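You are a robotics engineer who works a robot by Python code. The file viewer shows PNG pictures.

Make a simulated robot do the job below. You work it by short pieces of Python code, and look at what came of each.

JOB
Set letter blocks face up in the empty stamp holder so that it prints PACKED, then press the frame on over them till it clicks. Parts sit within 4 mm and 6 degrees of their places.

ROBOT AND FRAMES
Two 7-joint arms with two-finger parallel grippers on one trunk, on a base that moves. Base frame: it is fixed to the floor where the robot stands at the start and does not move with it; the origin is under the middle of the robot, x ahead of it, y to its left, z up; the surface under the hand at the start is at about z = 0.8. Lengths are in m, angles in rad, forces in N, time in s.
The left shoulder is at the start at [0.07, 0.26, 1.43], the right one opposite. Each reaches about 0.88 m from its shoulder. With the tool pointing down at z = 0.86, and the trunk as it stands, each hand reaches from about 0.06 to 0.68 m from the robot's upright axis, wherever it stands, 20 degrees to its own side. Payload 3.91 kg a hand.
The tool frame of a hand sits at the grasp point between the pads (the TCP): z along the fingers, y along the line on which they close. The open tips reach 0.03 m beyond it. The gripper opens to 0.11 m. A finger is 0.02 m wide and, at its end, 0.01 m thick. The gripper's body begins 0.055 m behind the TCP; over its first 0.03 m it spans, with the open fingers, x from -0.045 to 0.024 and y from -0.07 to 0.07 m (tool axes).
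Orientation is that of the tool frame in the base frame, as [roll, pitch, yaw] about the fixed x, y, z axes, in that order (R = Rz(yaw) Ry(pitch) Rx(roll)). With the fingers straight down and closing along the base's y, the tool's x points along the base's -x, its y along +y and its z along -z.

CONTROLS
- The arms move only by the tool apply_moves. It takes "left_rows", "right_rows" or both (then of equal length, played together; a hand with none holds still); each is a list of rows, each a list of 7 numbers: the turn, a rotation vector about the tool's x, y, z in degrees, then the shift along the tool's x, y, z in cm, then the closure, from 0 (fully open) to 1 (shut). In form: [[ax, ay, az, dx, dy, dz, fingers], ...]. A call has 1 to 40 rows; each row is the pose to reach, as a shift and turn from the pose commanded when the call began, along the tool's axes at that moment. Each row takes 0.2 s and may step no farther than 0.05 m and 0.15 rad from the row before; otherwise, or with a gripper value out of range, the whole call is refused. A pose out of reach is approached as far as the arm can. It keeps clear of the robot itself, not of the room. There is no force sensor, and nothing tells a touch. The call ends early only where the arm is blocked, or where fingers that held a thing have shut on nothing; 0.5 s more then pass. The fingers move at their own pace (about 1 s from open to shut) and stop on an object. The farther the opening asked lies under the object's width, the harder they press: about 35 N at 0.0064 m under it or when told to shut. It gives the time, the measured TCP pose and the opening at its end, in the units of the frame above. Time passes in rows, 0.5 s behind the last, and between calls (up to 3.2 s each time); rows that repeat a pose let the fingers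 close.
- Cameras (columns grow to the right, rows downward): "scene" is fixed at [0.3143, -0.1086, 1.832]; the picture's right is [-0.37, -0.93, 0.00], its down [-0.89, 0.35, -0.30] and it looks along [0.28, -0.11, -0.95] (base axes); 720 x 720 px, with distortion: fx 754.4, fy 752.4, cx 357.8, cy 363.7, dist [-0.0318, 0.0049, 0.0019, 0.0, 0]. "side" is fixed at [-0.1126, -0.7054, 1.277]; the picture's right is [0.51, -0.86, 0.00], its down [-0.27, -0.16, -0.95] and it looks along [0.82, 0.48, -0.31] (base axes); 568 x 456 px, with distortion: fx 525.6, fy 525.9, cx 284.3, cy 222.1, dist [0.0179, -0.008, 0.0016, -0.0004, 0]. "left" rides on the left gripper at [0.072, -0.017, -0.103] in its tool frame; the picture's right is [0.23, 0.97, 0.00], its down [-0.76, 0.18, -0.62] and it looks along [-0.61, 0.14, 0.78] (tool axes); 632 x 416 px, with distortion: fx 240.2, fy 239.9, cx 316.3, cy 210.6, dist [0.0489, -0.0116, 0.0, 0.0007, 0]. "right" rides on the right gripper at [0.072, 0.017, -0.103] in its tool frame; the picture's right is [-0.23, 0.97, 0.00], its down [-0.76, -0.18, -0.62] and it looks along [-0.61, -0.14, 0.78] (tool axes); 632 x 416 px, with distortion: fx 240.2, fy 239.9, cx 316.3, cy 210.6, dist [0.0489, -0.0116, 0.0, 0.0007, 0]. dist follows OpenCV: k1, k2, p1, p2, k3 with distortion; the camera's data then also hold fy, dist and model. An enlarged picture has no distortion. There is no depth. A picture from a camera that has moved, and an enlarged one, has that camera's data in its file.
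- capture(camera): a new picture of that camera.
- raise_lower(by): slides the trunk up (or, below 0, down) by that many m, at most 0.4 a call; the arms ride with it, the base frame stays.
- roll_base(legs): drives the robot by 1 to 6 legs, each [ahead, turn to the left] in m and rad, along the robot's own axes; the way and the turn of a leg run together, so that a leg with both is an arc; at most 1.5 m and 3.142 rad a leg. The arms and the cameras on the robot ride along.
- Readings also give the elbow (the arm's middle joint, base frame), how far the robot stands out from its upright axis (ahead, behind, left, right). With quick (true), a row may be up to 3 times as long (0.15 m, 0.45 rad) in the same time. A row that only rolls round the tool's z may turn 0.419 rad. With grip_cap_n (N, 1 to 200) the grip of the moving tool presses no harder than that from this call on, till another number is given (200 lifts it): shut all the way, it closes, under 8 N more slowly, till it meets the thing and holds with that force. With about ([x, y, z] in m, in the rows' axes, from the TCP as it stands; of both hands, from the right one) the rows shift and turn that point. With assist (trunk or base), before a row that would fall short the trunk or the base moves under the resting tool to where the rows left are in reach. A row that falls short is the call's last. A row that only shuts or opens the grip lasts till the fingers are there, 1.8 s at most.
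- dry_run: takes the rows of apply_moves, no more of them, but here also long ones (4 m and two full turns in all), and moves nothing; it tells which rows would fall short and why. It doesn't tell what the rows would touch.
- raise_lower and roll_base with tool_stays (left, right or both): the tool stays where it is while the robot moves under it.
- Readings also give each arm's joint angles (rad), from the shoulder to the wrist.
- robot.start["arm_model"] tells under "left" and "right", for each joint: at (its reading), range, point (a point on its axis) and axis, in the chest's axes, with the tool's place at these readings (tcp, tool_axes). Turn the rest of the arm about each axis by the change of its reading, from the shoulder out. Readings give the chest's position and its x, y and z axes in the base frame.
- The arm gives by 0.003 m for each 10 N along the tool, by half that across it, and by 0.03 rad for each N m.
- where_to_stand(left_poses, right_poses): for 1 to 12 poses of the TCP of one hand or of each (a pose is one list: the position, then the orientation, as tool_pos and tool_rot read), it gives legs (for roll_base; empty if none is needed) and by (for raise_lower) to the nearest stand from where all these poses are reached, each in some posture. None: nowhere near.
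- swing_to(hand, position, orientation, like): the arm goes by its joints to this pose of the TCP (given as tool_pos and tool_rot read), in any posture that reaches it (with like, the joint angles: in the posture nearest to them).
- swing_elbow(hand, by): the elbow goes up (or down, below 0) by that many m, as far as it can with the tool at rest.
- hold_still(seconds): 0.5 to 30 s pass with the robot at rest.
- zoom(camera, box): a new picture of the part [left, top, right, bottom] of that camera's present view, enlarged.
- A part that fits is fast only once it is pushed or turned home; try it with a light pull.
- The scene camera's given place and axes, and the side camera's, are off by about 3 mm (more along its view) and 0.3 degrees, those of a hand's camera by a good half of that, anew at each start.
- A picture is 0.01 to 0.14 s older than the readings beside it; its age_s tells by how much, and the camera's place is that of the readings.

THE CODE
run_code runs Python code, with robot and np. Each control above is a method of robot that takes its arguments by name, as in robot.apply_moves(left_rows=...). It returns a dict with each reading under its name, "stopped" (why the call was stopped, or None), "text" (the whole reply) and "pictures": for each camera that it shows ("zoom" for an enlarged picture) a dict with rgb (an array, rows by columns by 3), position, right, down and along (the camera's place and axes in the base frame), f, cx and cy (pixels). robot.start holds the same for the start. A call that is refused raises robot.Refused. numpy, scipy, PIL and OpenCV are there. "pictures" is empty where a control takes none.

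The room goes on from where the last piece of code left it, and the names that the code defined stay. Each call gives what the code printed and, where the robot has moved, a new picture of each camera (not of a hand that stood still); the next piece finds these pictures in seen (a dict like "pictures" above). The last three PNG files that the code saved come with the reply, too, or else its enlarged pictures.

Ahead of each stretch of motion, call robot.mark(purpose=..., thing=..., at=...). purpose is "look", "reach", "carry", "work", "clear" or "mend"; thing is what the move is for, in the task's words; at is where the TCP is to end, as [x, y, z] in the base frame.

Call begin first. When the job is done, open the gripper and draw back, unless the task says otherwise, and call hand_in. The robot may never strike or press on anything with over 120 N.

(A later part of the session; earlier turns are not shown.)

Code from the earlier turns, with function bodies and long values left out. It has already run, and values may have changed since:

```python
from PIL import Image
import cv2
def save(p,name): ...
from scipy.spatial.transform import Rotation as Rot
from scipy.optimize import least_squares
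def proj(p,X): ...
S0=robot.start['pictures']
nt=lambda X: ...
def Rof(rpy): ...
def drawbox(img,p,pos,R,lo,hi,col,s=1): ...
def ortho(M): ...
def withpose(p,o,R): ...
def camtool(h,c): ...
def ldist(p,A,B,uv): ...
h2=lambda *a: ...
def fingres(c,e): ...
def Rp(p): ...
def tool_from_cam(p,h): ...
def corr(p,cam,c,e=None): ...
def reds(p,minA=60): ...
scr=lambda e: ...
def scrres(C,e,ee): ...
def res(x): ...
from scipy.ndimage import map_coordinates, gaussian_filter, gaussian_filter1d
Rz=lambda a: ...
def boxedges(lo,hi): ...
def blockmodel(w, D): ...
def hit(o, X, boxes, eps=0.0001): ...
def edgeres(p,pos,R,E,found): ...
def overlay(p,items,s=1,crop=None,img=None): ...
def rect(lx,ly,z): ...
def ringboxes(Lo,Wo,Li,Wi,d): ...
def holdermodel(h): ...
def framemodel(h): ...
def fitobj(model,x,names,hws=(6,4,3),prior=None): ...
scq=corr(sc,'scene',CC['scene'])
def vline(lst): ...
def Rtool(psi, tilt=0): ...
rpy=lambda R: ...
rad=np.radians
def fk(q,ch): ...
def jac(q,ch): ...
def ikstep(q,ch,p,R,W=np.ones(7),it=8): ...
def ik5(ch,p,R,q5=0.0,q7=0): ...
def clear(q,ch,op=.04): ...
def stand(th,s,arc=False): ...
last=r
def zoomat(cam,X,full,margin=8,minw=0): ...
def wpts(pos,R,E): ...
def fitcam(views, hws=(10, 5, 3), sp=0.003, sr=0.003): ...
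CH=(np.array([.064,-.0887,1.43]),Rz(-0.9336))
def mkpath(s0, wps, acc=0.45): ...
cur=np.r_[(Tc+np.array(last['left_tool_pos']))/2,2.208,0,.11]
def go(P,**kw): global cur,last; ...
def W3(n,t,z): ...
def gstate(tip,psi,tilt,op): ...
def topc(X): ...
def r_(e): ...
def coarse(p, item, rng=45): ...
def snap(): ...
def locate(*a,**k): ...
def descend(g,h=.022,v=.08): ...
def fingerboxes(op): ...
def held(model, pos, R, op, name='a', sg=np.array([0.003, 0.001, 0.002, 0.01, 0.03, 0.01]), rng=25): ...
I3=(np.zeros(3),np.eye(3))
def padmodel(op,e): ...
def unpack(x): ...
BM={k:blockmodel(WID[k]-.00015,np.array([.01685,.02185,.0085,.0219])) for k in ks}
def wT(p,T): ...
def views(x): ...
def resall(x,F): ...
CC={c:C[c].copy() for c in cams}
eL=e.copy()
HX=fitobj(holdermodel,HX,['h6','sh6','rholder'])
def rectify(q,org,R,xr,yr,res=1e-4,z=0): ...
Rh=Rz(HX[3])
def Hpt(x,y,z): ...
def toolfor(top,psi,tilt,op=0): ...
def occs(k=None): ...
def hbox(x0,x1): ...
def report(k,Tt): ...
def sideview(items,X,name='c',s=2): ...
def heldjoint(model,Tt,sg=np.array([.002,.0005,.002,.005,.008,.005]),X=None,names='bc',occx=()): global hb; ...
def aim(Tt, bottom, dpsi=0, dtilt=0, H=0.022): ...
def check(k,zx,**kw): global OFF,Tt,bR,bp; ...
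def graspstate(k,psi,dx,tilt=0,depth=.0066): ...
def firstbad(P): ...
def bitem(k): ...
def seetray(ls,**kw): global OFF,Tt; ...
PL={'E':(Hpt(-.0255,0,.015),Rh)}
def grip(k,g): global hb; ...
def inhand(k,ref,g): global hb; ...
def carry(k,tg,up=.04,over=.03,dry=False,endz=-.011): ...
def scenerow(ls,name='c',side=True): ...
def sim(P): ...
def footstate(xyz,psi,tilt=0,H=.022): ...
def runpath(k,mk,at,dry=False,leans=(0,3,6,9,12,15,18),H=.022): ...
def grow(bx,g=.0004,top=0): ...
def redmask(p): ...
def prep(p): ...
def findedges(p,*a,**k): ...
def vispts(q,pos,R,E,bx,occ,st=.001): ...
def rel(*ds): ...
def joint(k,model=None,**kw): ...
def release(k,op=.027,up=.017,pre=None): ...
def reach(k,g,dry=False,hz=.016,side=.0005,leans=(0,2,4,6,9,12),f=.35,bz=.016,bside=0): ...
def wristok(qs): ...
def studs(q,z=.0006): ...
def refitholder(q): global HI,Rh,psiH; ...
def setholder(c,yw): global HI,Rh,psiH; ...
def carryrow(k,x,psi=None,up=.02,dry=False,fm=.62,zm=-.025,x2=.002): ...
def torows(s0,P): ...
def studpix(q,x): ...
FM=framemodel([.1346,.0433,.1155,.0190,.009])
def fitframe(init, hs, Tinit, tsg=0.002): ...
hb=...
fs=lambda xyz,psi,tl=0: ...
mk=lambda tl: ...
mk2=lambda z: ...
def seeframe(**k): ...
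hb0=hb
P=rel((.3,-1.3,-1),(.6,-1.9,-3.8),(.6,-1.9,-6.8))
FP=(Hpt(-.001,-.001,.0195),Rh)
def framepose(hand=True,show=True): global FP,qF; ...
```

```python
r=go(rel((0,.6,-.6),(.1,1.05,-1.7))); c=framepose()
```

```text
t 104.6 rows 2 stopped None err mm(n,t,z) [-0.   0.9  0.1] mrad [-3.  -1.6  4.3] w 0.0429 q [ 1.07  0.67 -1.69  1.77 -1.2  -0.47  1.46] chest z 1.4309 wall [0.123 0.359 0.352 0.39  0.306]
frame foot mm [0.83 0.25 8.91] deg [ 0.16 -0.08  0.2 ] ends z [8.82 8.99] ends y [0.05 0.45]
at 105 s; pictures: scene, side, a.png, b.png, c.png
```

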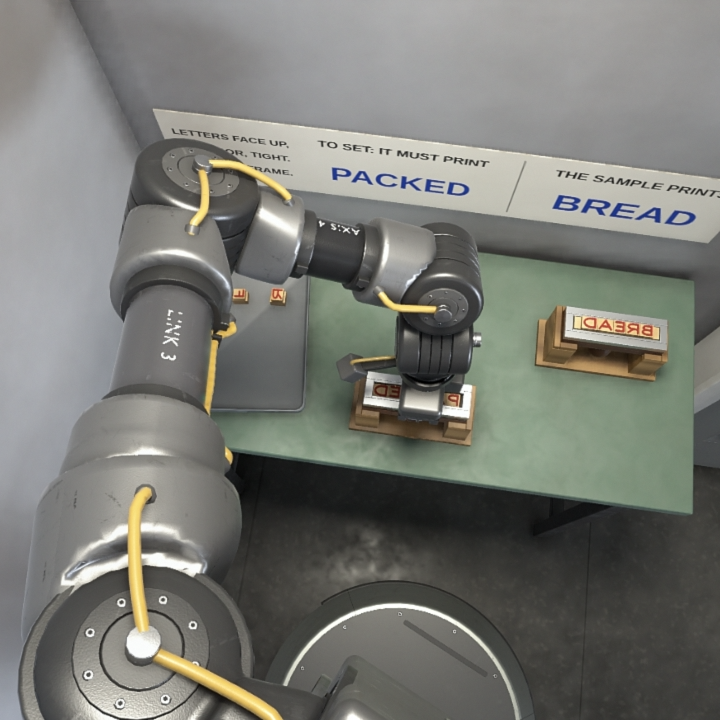

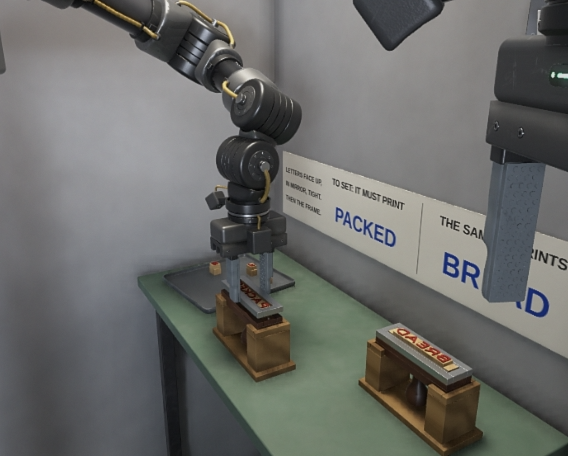

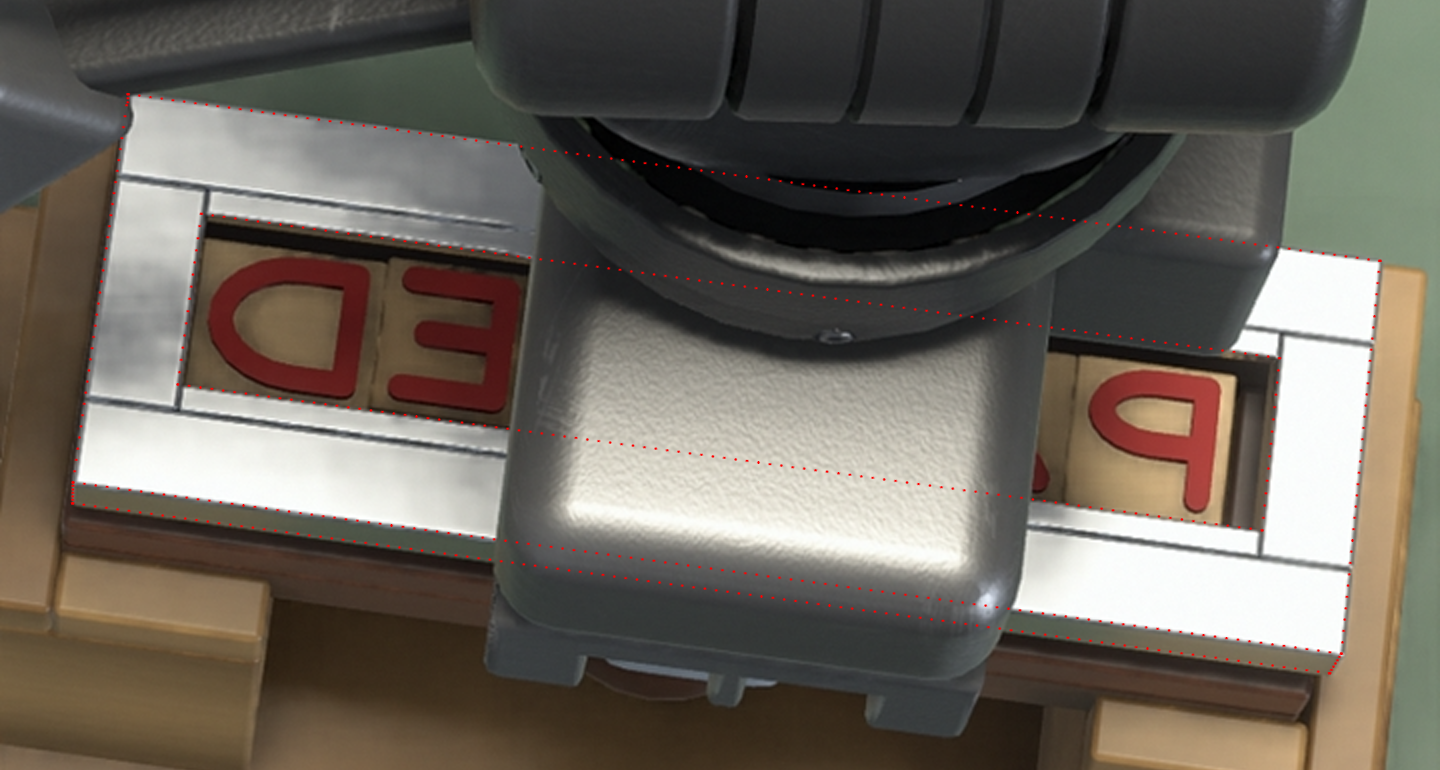

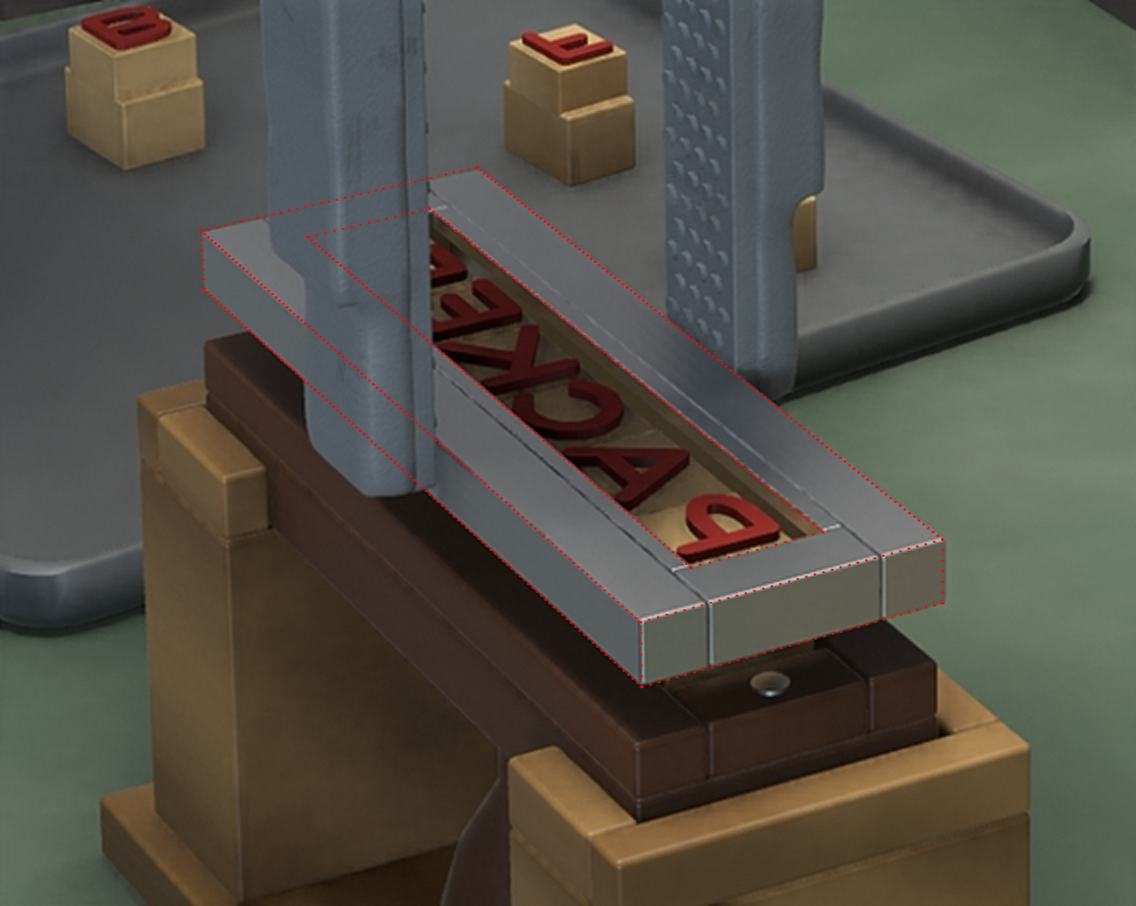

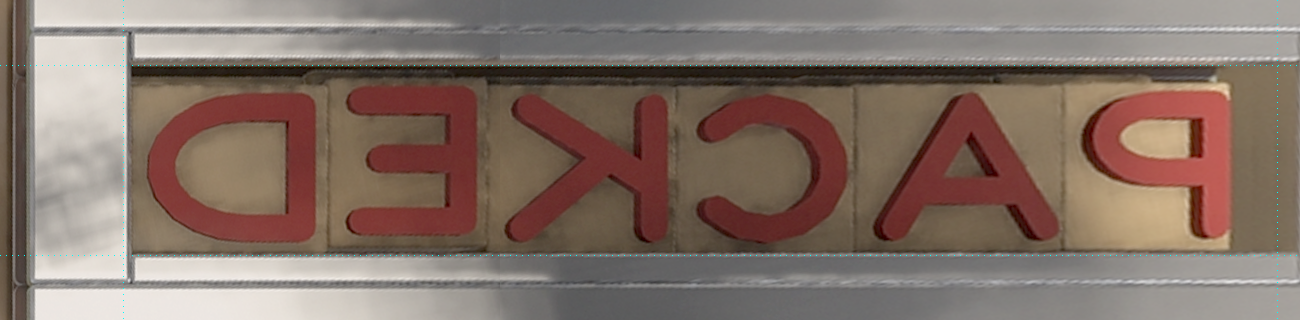

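```python
P=rel((-.45,-.3,-.4),(-.6,-.3,-2),(-.6,-.3,-4)); P[:,3]-=rad(.1)
r=go(P); FP=(FP[0]-[0,0,.004],FP[1]); c=framepose()
```

```text
t 105.5 rows 3 stopped None err mm(n,t,z) [1.2 1.  0.8] mrad [-2.  -0.4  4.1] w 0.0429 q [ 1.06  0.67 -1.69  1.76 -1.19 -0.47  1.44] chest z 1.4309 wall [0.123 0.356 0.35  0.388 0.305]
frame foot mm [-0.15  0.39  4.62] deg [ 0.11 -0.06  0.1 ] ends z [4.55 4.69] ends y [0.29 0.49]
at 105 s; pictures: scene, left, side, a.png, b.png, c.png
```

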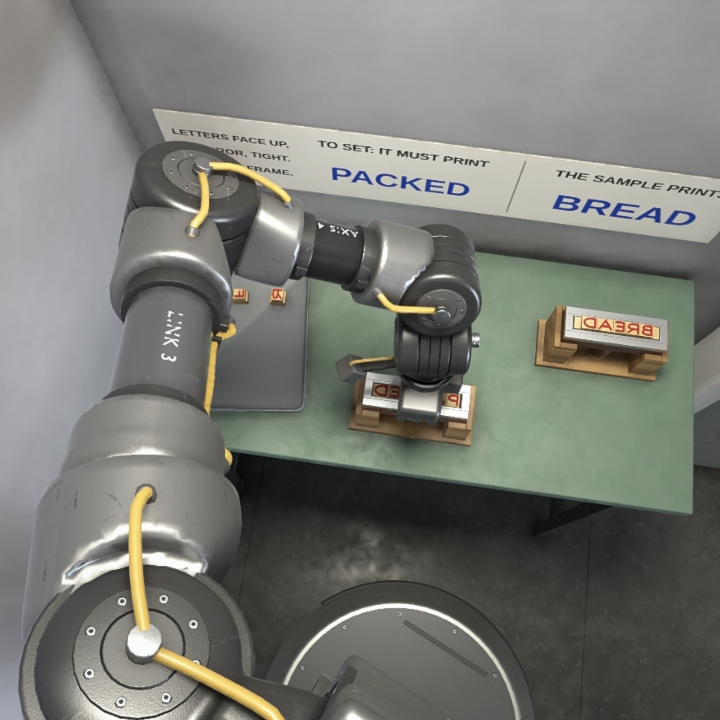

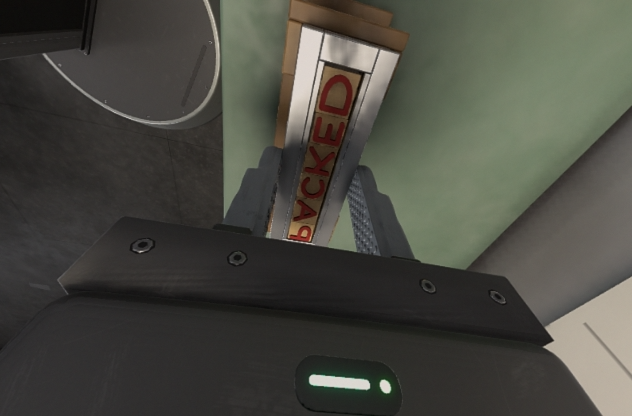

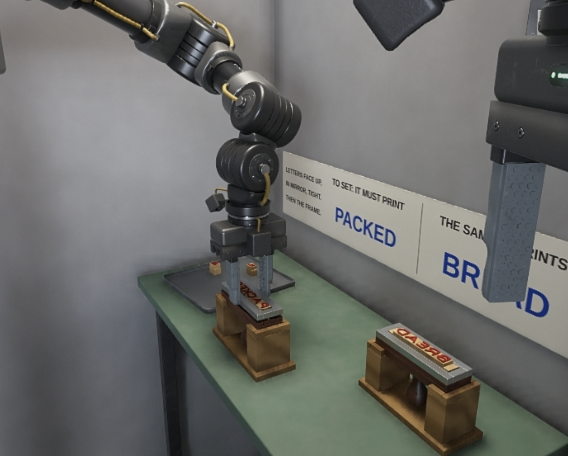

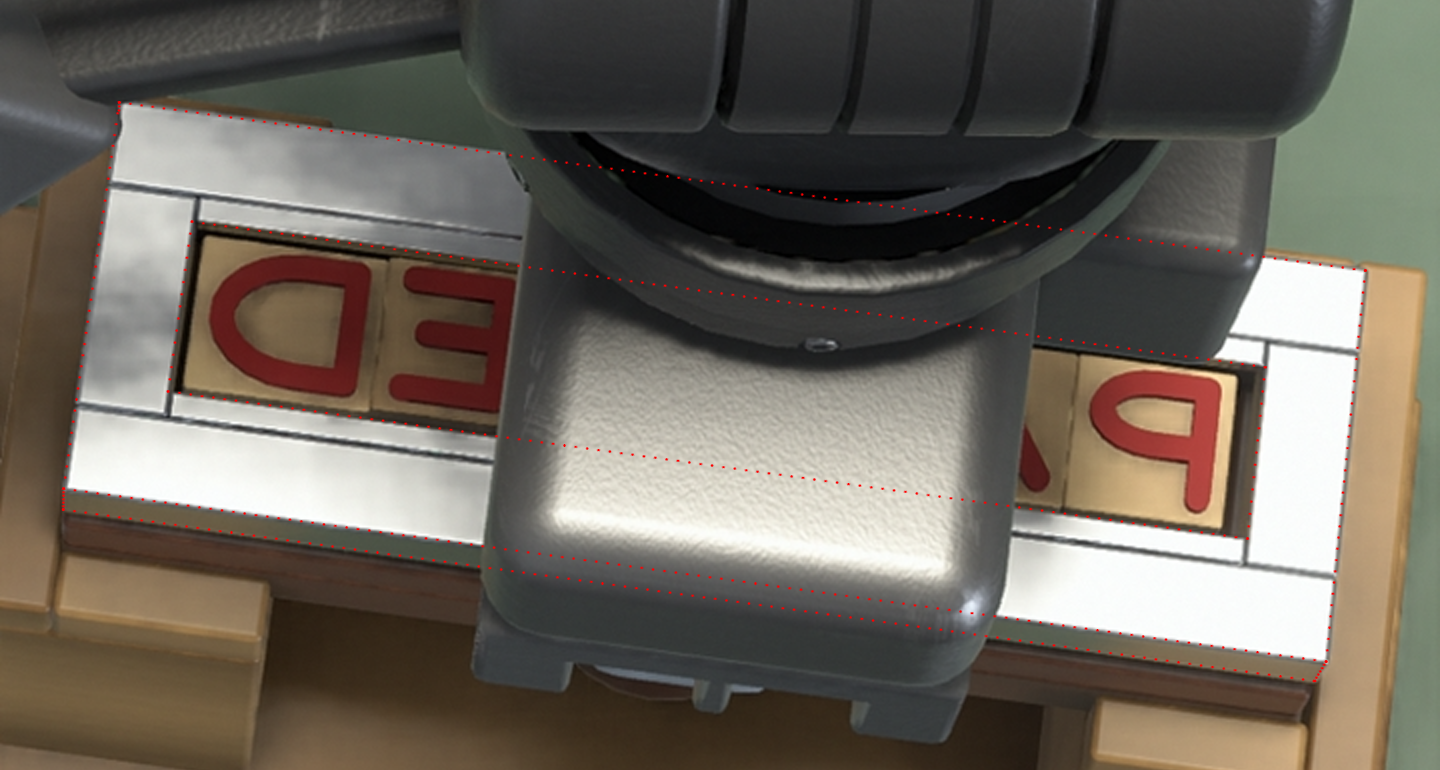

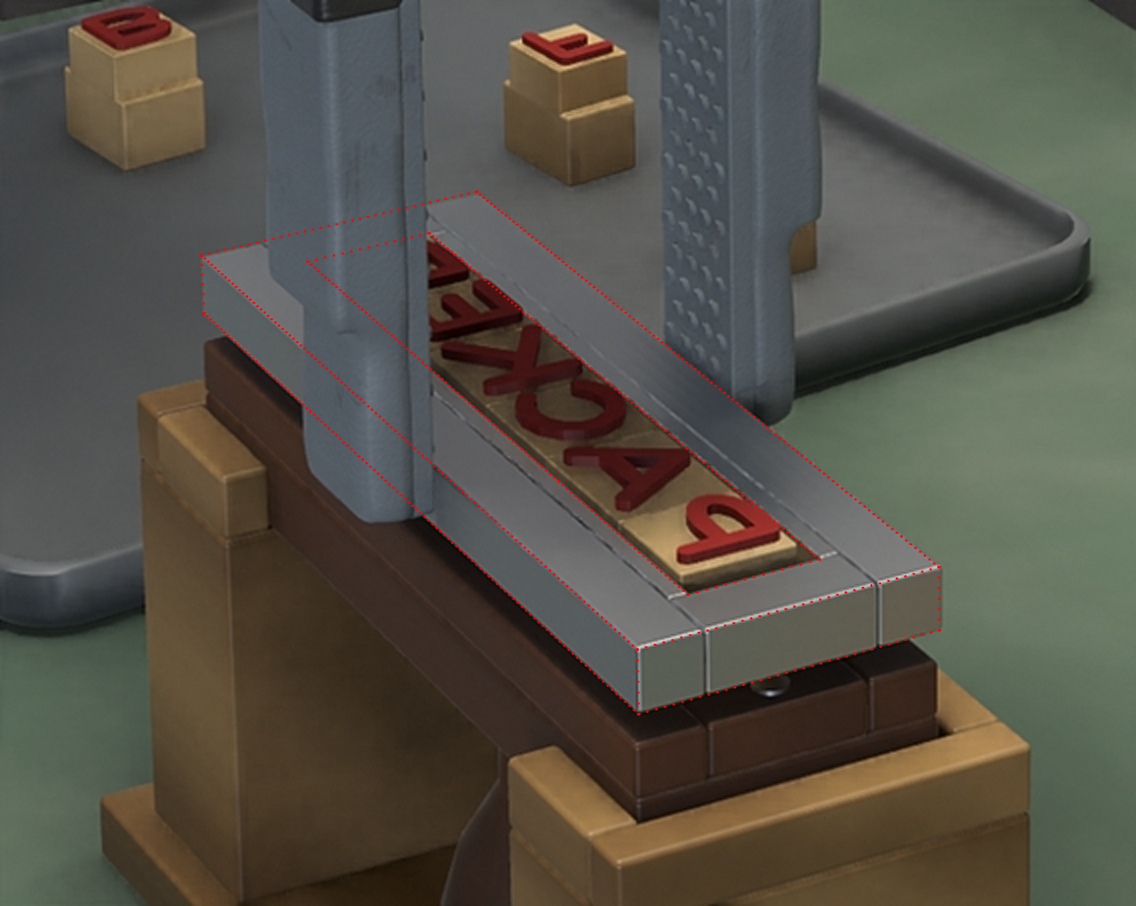

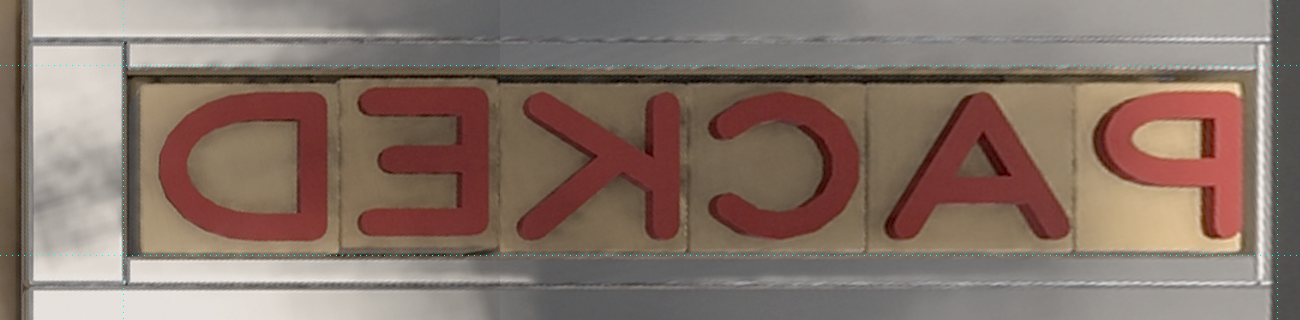

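```python
z_seat=cur[2]-.0046; ref=[q['rgb'].copy() for q in qF]
robot.mark(purpose='work',thing='frame',at=[float(cur[0]),float(cur[1]),float(z_seat)])
r=go(rel((0,-.25,-2),(0,-.3,-4),(0,-.3,-6),(0,-.3,-7.8),(0,-.3,-9.2))); FP=(FP[0]-[0,0,.004],FP[1]); c=framepose()
```

```text
t 106.7 rows 5 stopped None err mm(n,t,z) [1.1 0.6 4.6] mrad [ 0.  -1.6  4.1] w 0.0429 q [ 1.05  0.66 -1.69  1.74 -1.18 -0.47  1.43] chest z 1.4301 wall [0.124 0.356 0.351 0.389 0.306]
frame foot mm [-0.04  0.22  0.73] deg [0.22 0.09 0.14] ends z [0.83 0.63] ends y [0.09 0.36]
at 107 s; pictures: scene, left, side, a.png, b.png, c.png
```

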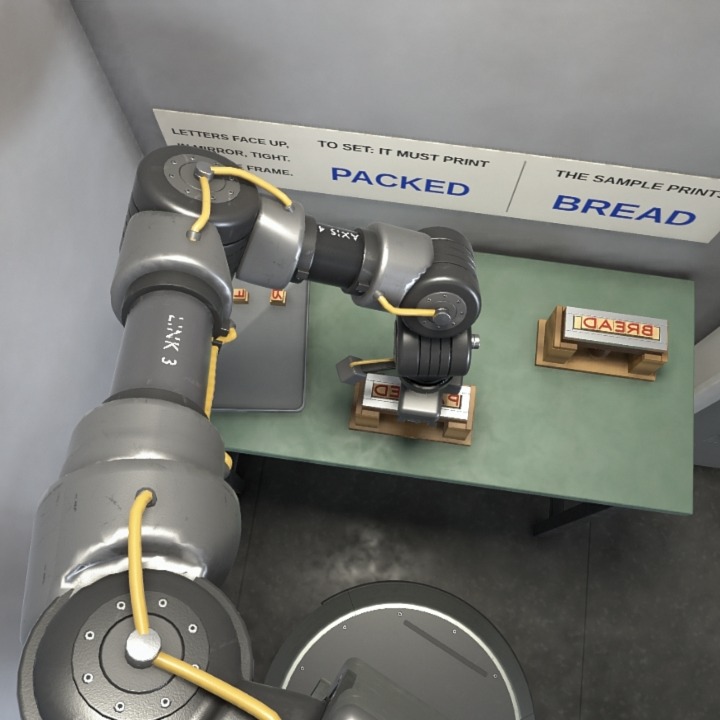

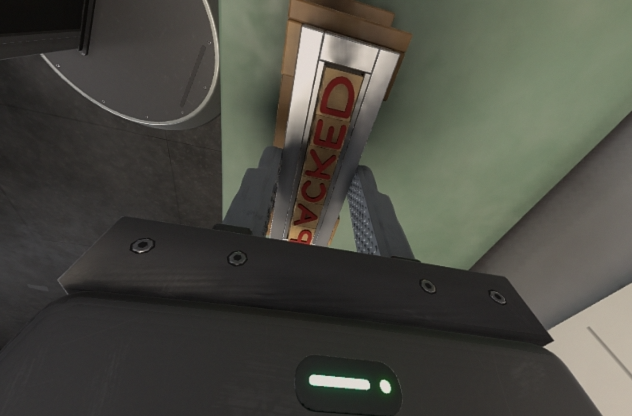

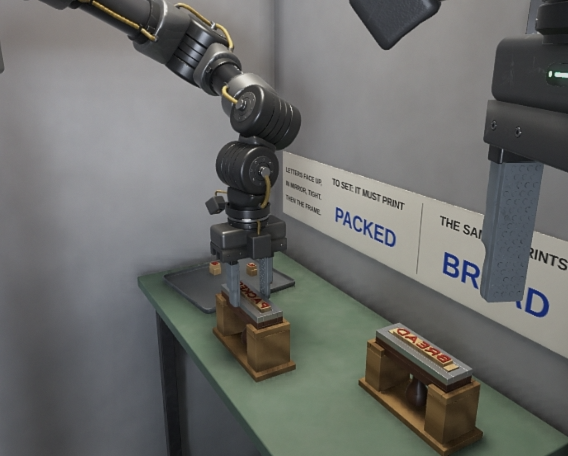

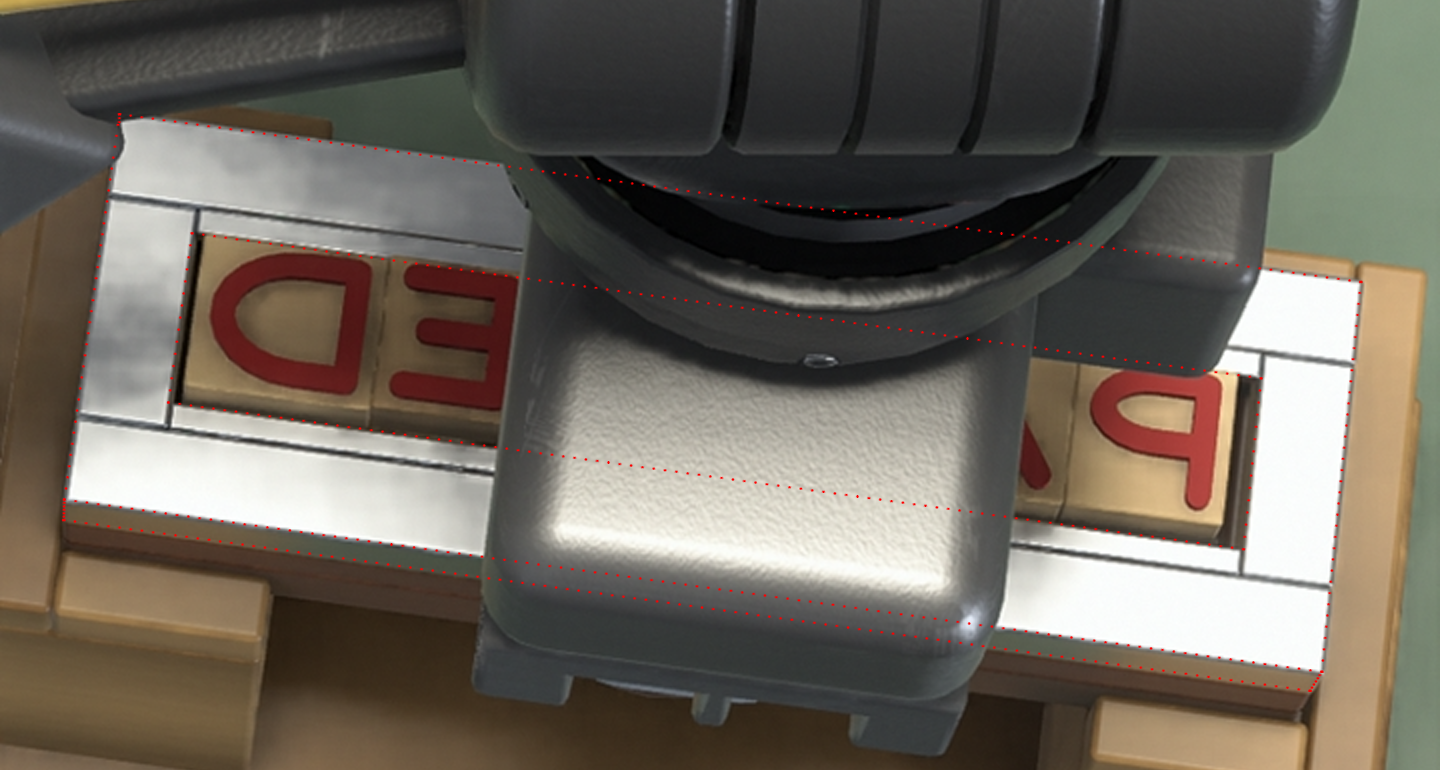

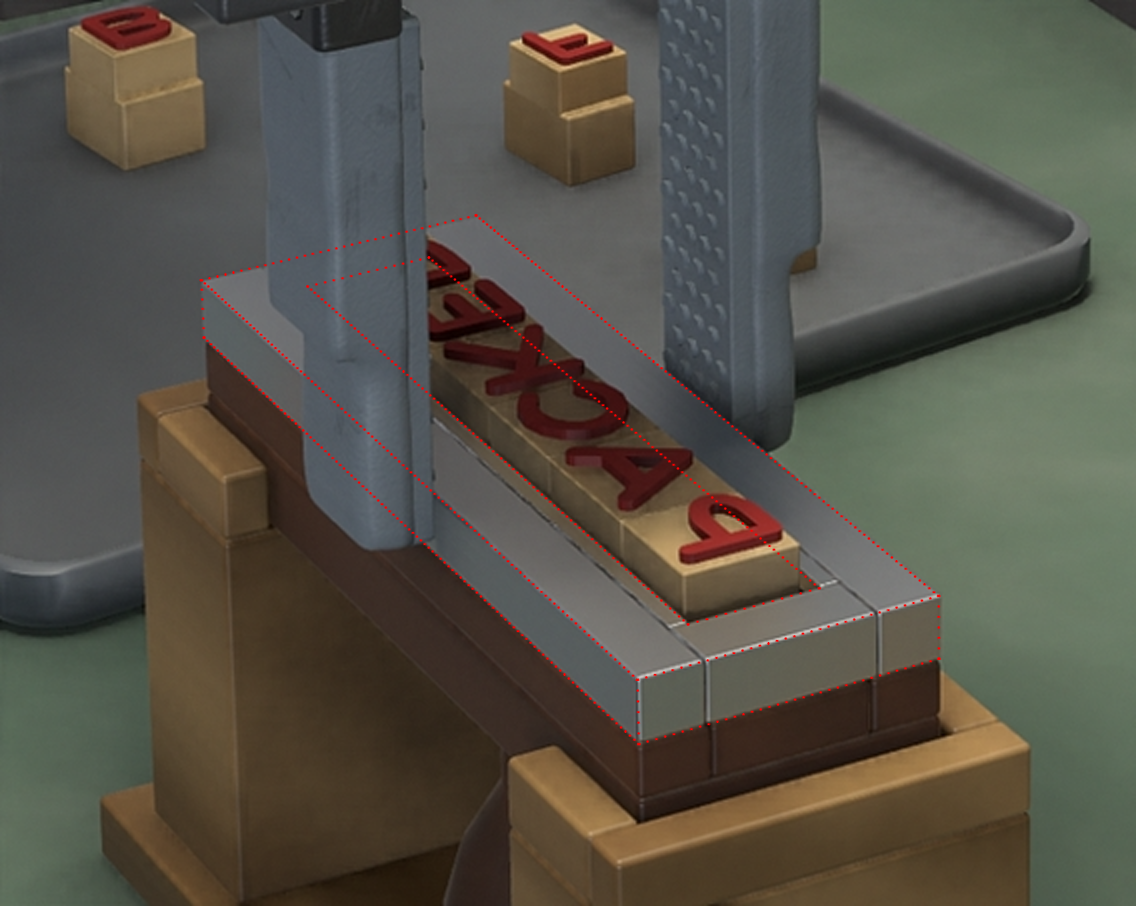

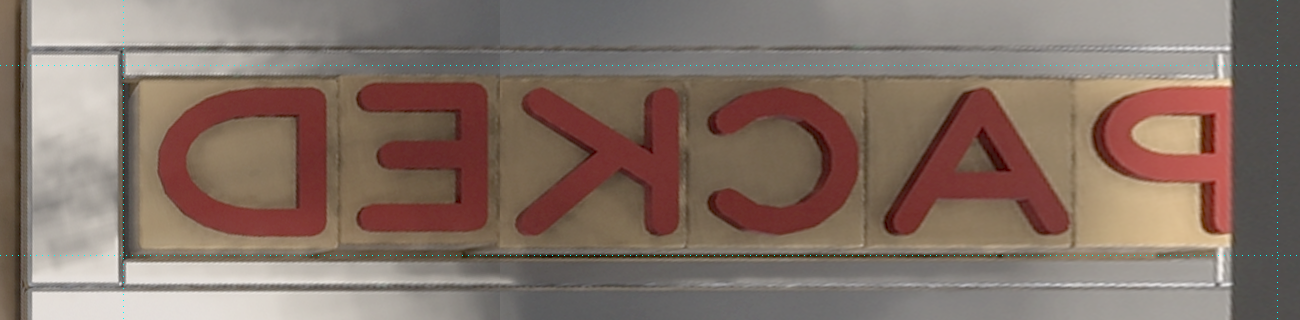

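```python
r=go(rel((0,0,-1.8),(0,0,-3.6),(0,0,-5))); c=framepose(hand=False); ref2=[q['rgb'].copy() for q in qF]
```

```text
t 107.4 rows 3 stopped None err mm(n,t,z) [1.  0.6 9.5] mrad [ 1.  -6.6  5.1] w 0.043 q [ 1.05  0.66 -1.69  1.74 -1.18 -0.48  1.43] chest z 1.431 wall [0.124 0.356 0.351 0.389 0.306]
frame foot mm [-0.02  0.22  0.71] deg [0.23 0.12 0.15] ends z [0.84 0.58] ends y [0.08 0.37]
at 107 s; pictures: scene, side, a.png, b.png
```

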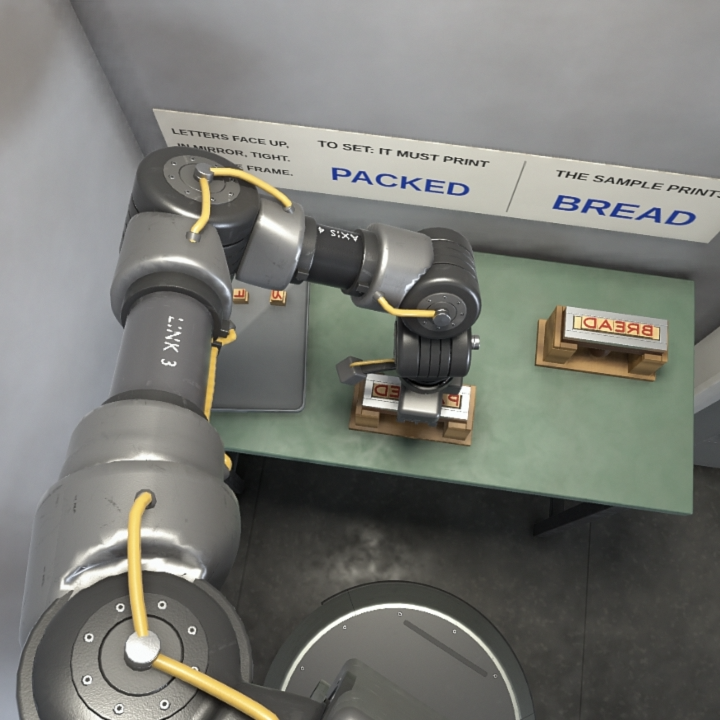

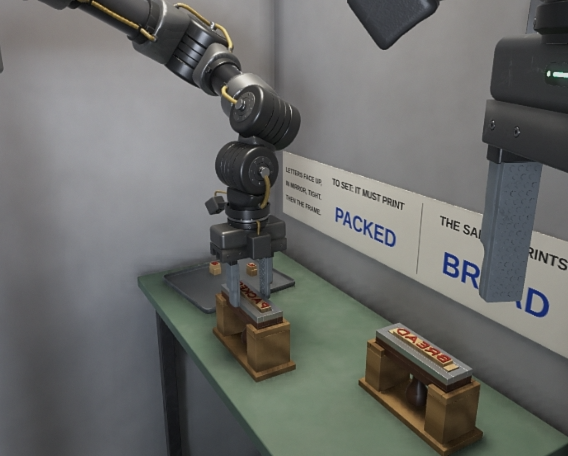

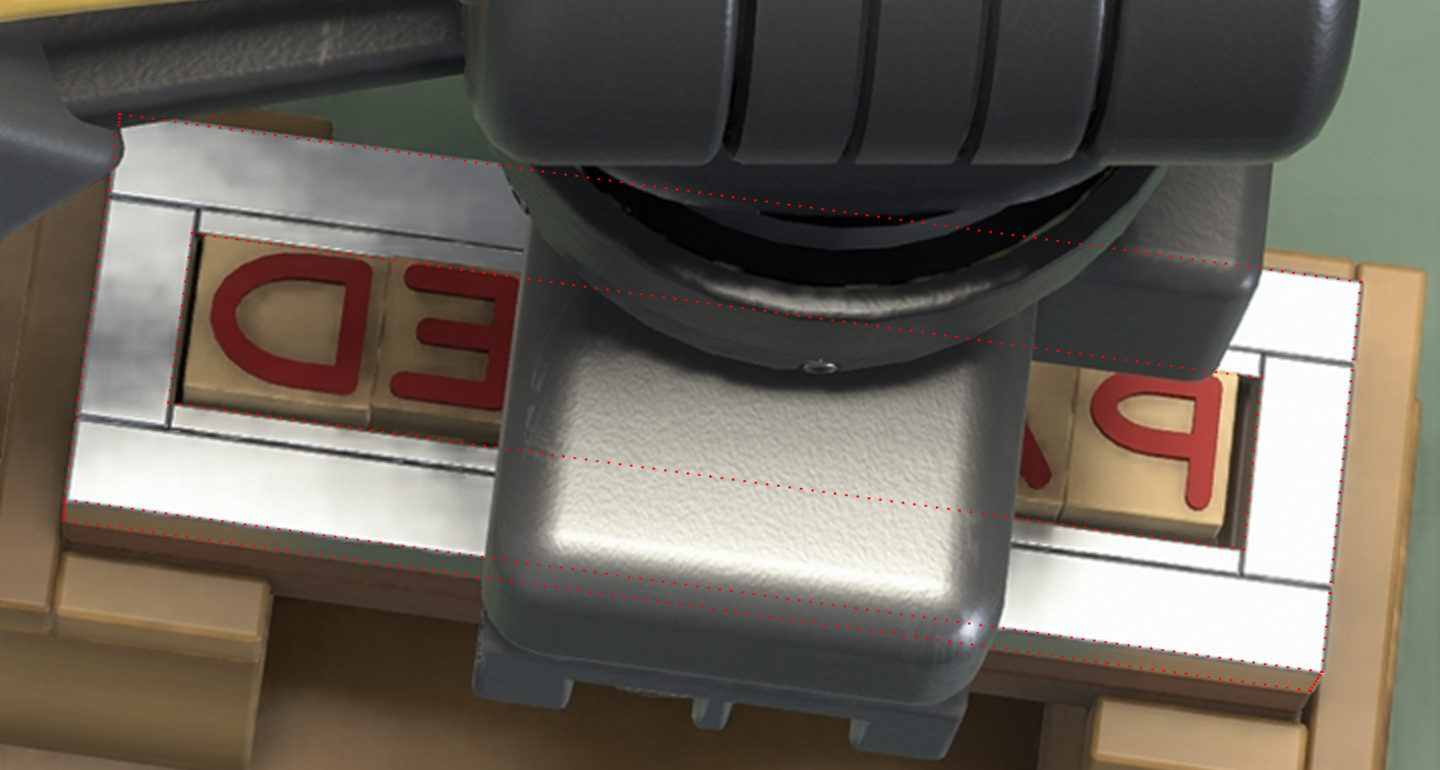

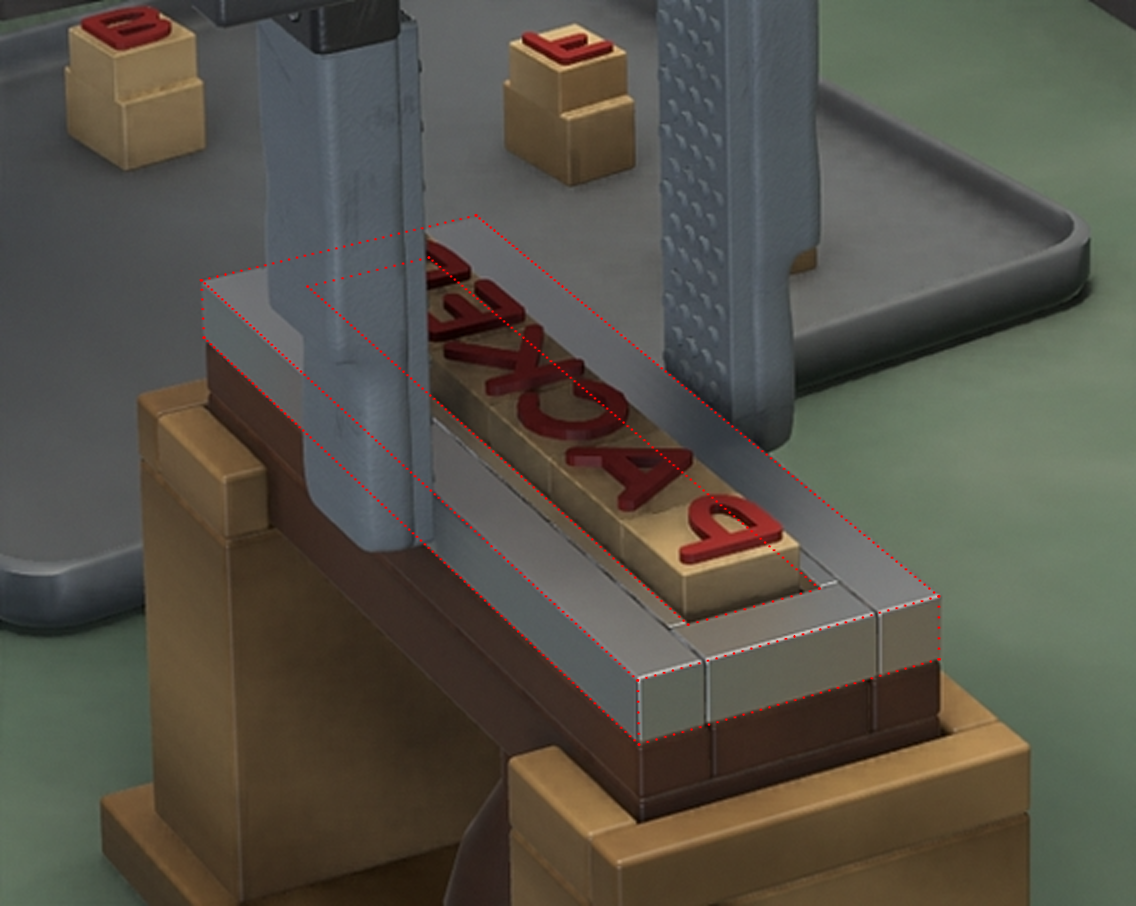

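```python
robot.mark(purpose='work',thing='frame',at=[float(cur[0]),float(cur[1]),float(cur[2]+.0127)])
r=go(rel((0,0,3.5),(0,0,7.5),(0,0,10.7),(0,0,12.7))); c=framepose(hand=False)
Image.fromarray(np.hstack([cv2.resize(im[80:440,60:530],None,fx=1.7,fy=1.7,interpolation=cv2.INTER_CUBIC) for im in (ref2[1],qF[1]['rgb'])])).save('b.png')
T=(np.array(last['left_tool_pos']),Rof(last['left_tool_rot'])); PM=padmodel(last['left_gripper_width'],eL)
Image.fromarray(cv2.resize(qF[1]['rgb'][210:310,130:260],None,fx=7,fy=7,interpolation=cv2.INTER_CUBIC)).save('c.png')
```

```text
t 108.6 rows 4 stopped None err mm(n,t,z) [ 1.2 -0.1  0.7] mrad [-2.   0.6  5.1] w 0.043 q [ 1.06  0.67 -1.69  1.76 -1.19 -0.47  1.44] chest z 1.4307 wall [0.123 0.357 0.351 0.389 0.306]
frame foot mm [0.81 0.29 2.99] deg [-0.09  0.07  0.08] ends z [3.07 2.92] ends y [0.21 0.37]
at 109 s; pictures: scene, side, a.png, b.png, c.png
```

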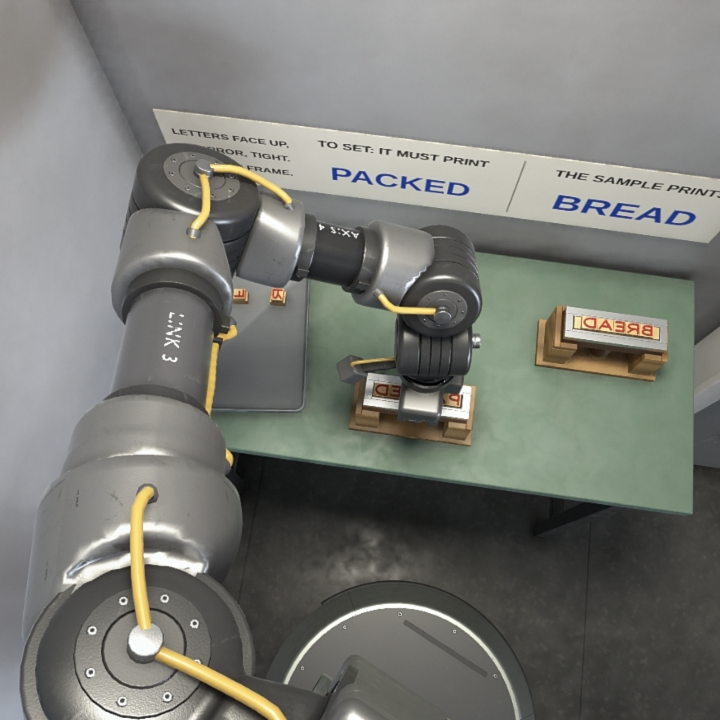

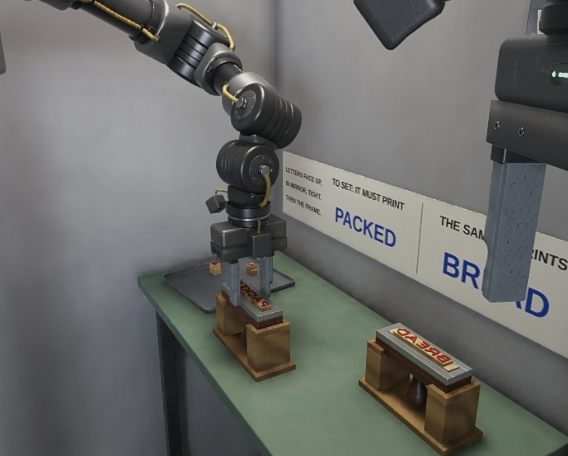

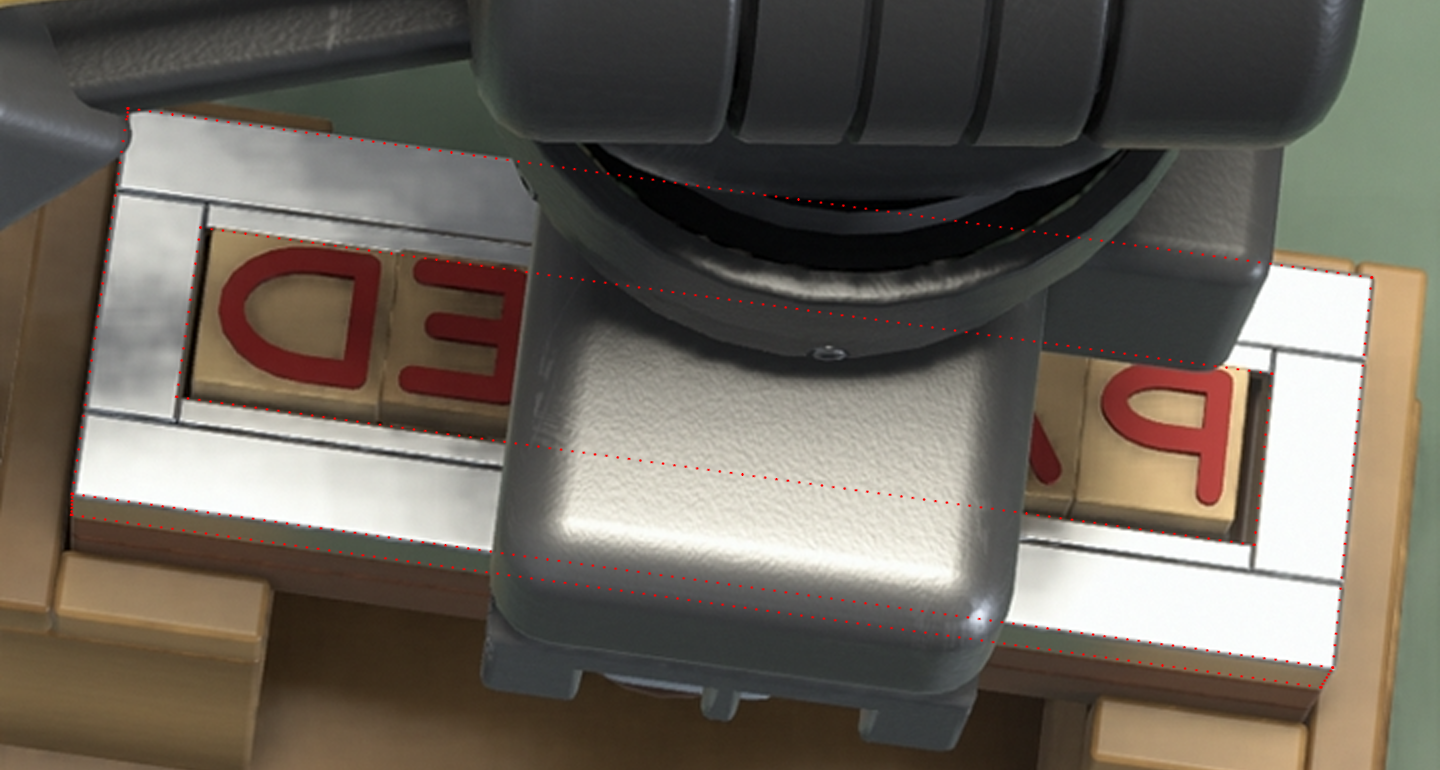

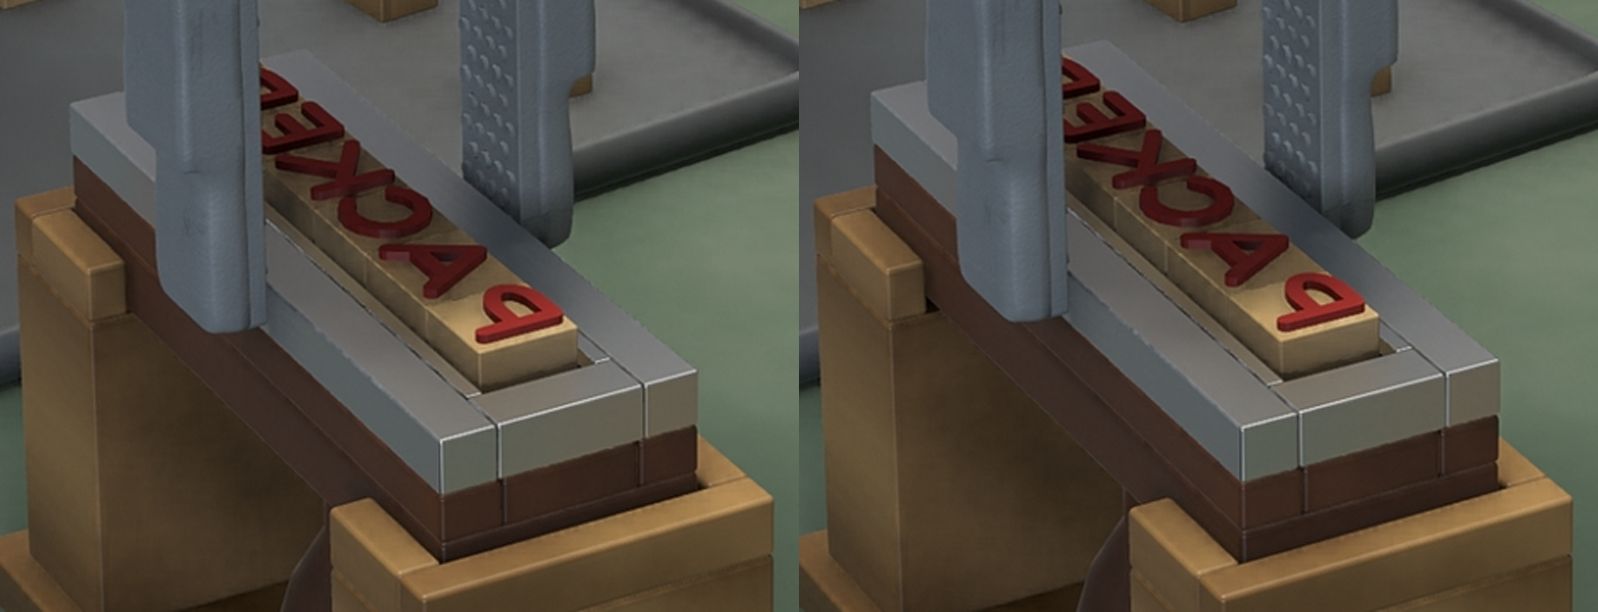

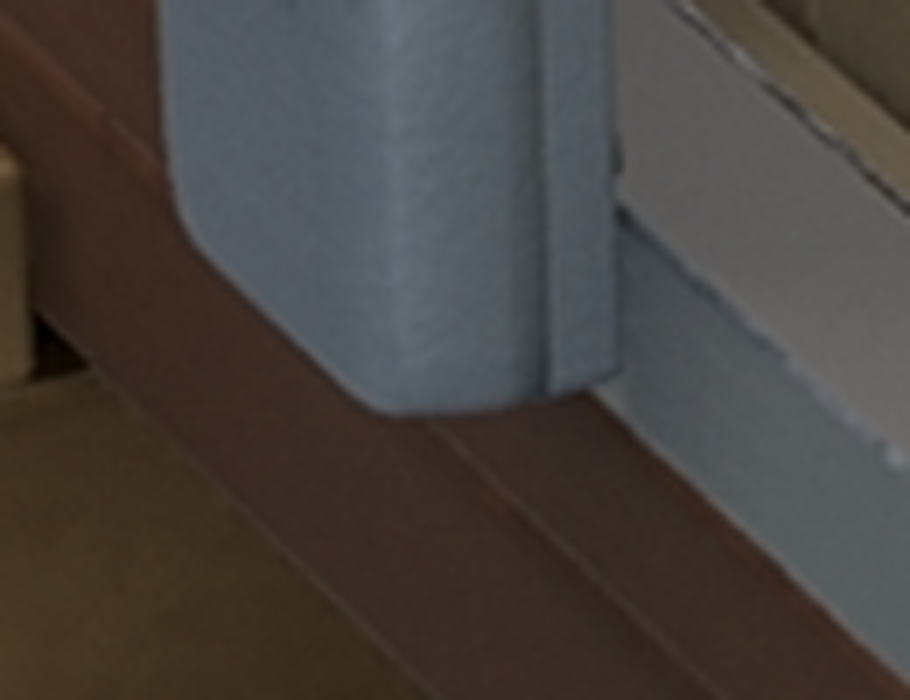

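```python
r=go(rel((-.1,0,-1.4),(-.2,0,-2.7)))
o=cur.copy();o[5]=.066; u=o.copy();u[2]+=.05;u[5]=.085; w=u.copy(); w[:3]+=W3(.06,-.02,.08); w[5]=.11
P=np.r_[[o],mkpath(o,[(u,.15,.02,.03),(w,.2,0)])]; qs=sim(P)
cl=np.min([clear(q,CH,.11)['side'] for q in qs],0); cb=np.min([clear(q,CH,.11)['back'] for q in qs]); d=robot.dry_run(left_rows=torows(cur,P))['text']; print(cl,cb,d,qs[-1].round(2))
if 'every' in d and cl.min()>.04:
    robot.mark(purpose='clear',thing='frame',at=[float(v) for v in w[:3]]); r=go(P)
    c=framepose(hand=False,show=False)
    save(robot.zoom(camera='scene',box=[340,335,490,485])['pictures']['zoom'],'a.png')
    save(robot.zoom(camera='side',box=[195,265,335,385])['pictures']['zoom'],'b.png')
    save(robot.zoom(camera='scene',box=[330,190,690,550])['pictures']['zoom'],'c.png')
```

```text
t 109.3 rows 2 stopped None err mm(n,t,z) [ 0.9 -0.2  0.4] mrad [-4.  -1.6  5.1] w 0.043 q [ 1.05  0.67 -1.69  1.75 -1.19 -0.48  1.44] chest z 1.4308 wall [0.123 0.356 0.35  0.389 0.305]
[0.12  0.356 0.351 0.389 0.305] 0.13 every row is in reach [ 1.32  0.68 -1.59  1.81 -1.44 -0.23  1.54]
t 111.6 rows 8 stopped None err mm(n,t,z) [ 2.6 -1.6 -2.9] mrad [ 1.  -1.6 -0.9] w 0.1091 q [ 1.48  0.65 -1.86  1.83 -1.25 -0.16  1.58] chest z 1.4293 wall [0.145 0.39  0.377 0.411 0.327]
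frame foot mm [ 0.17 -0.2   0.83] deg [0.21 0.03 0.1 ] ends z [0.87 0.8 ] ends y [-0.3 -0.1]
at 112 s; pictures: scene, left, side, a.png, b.png, c.png
```

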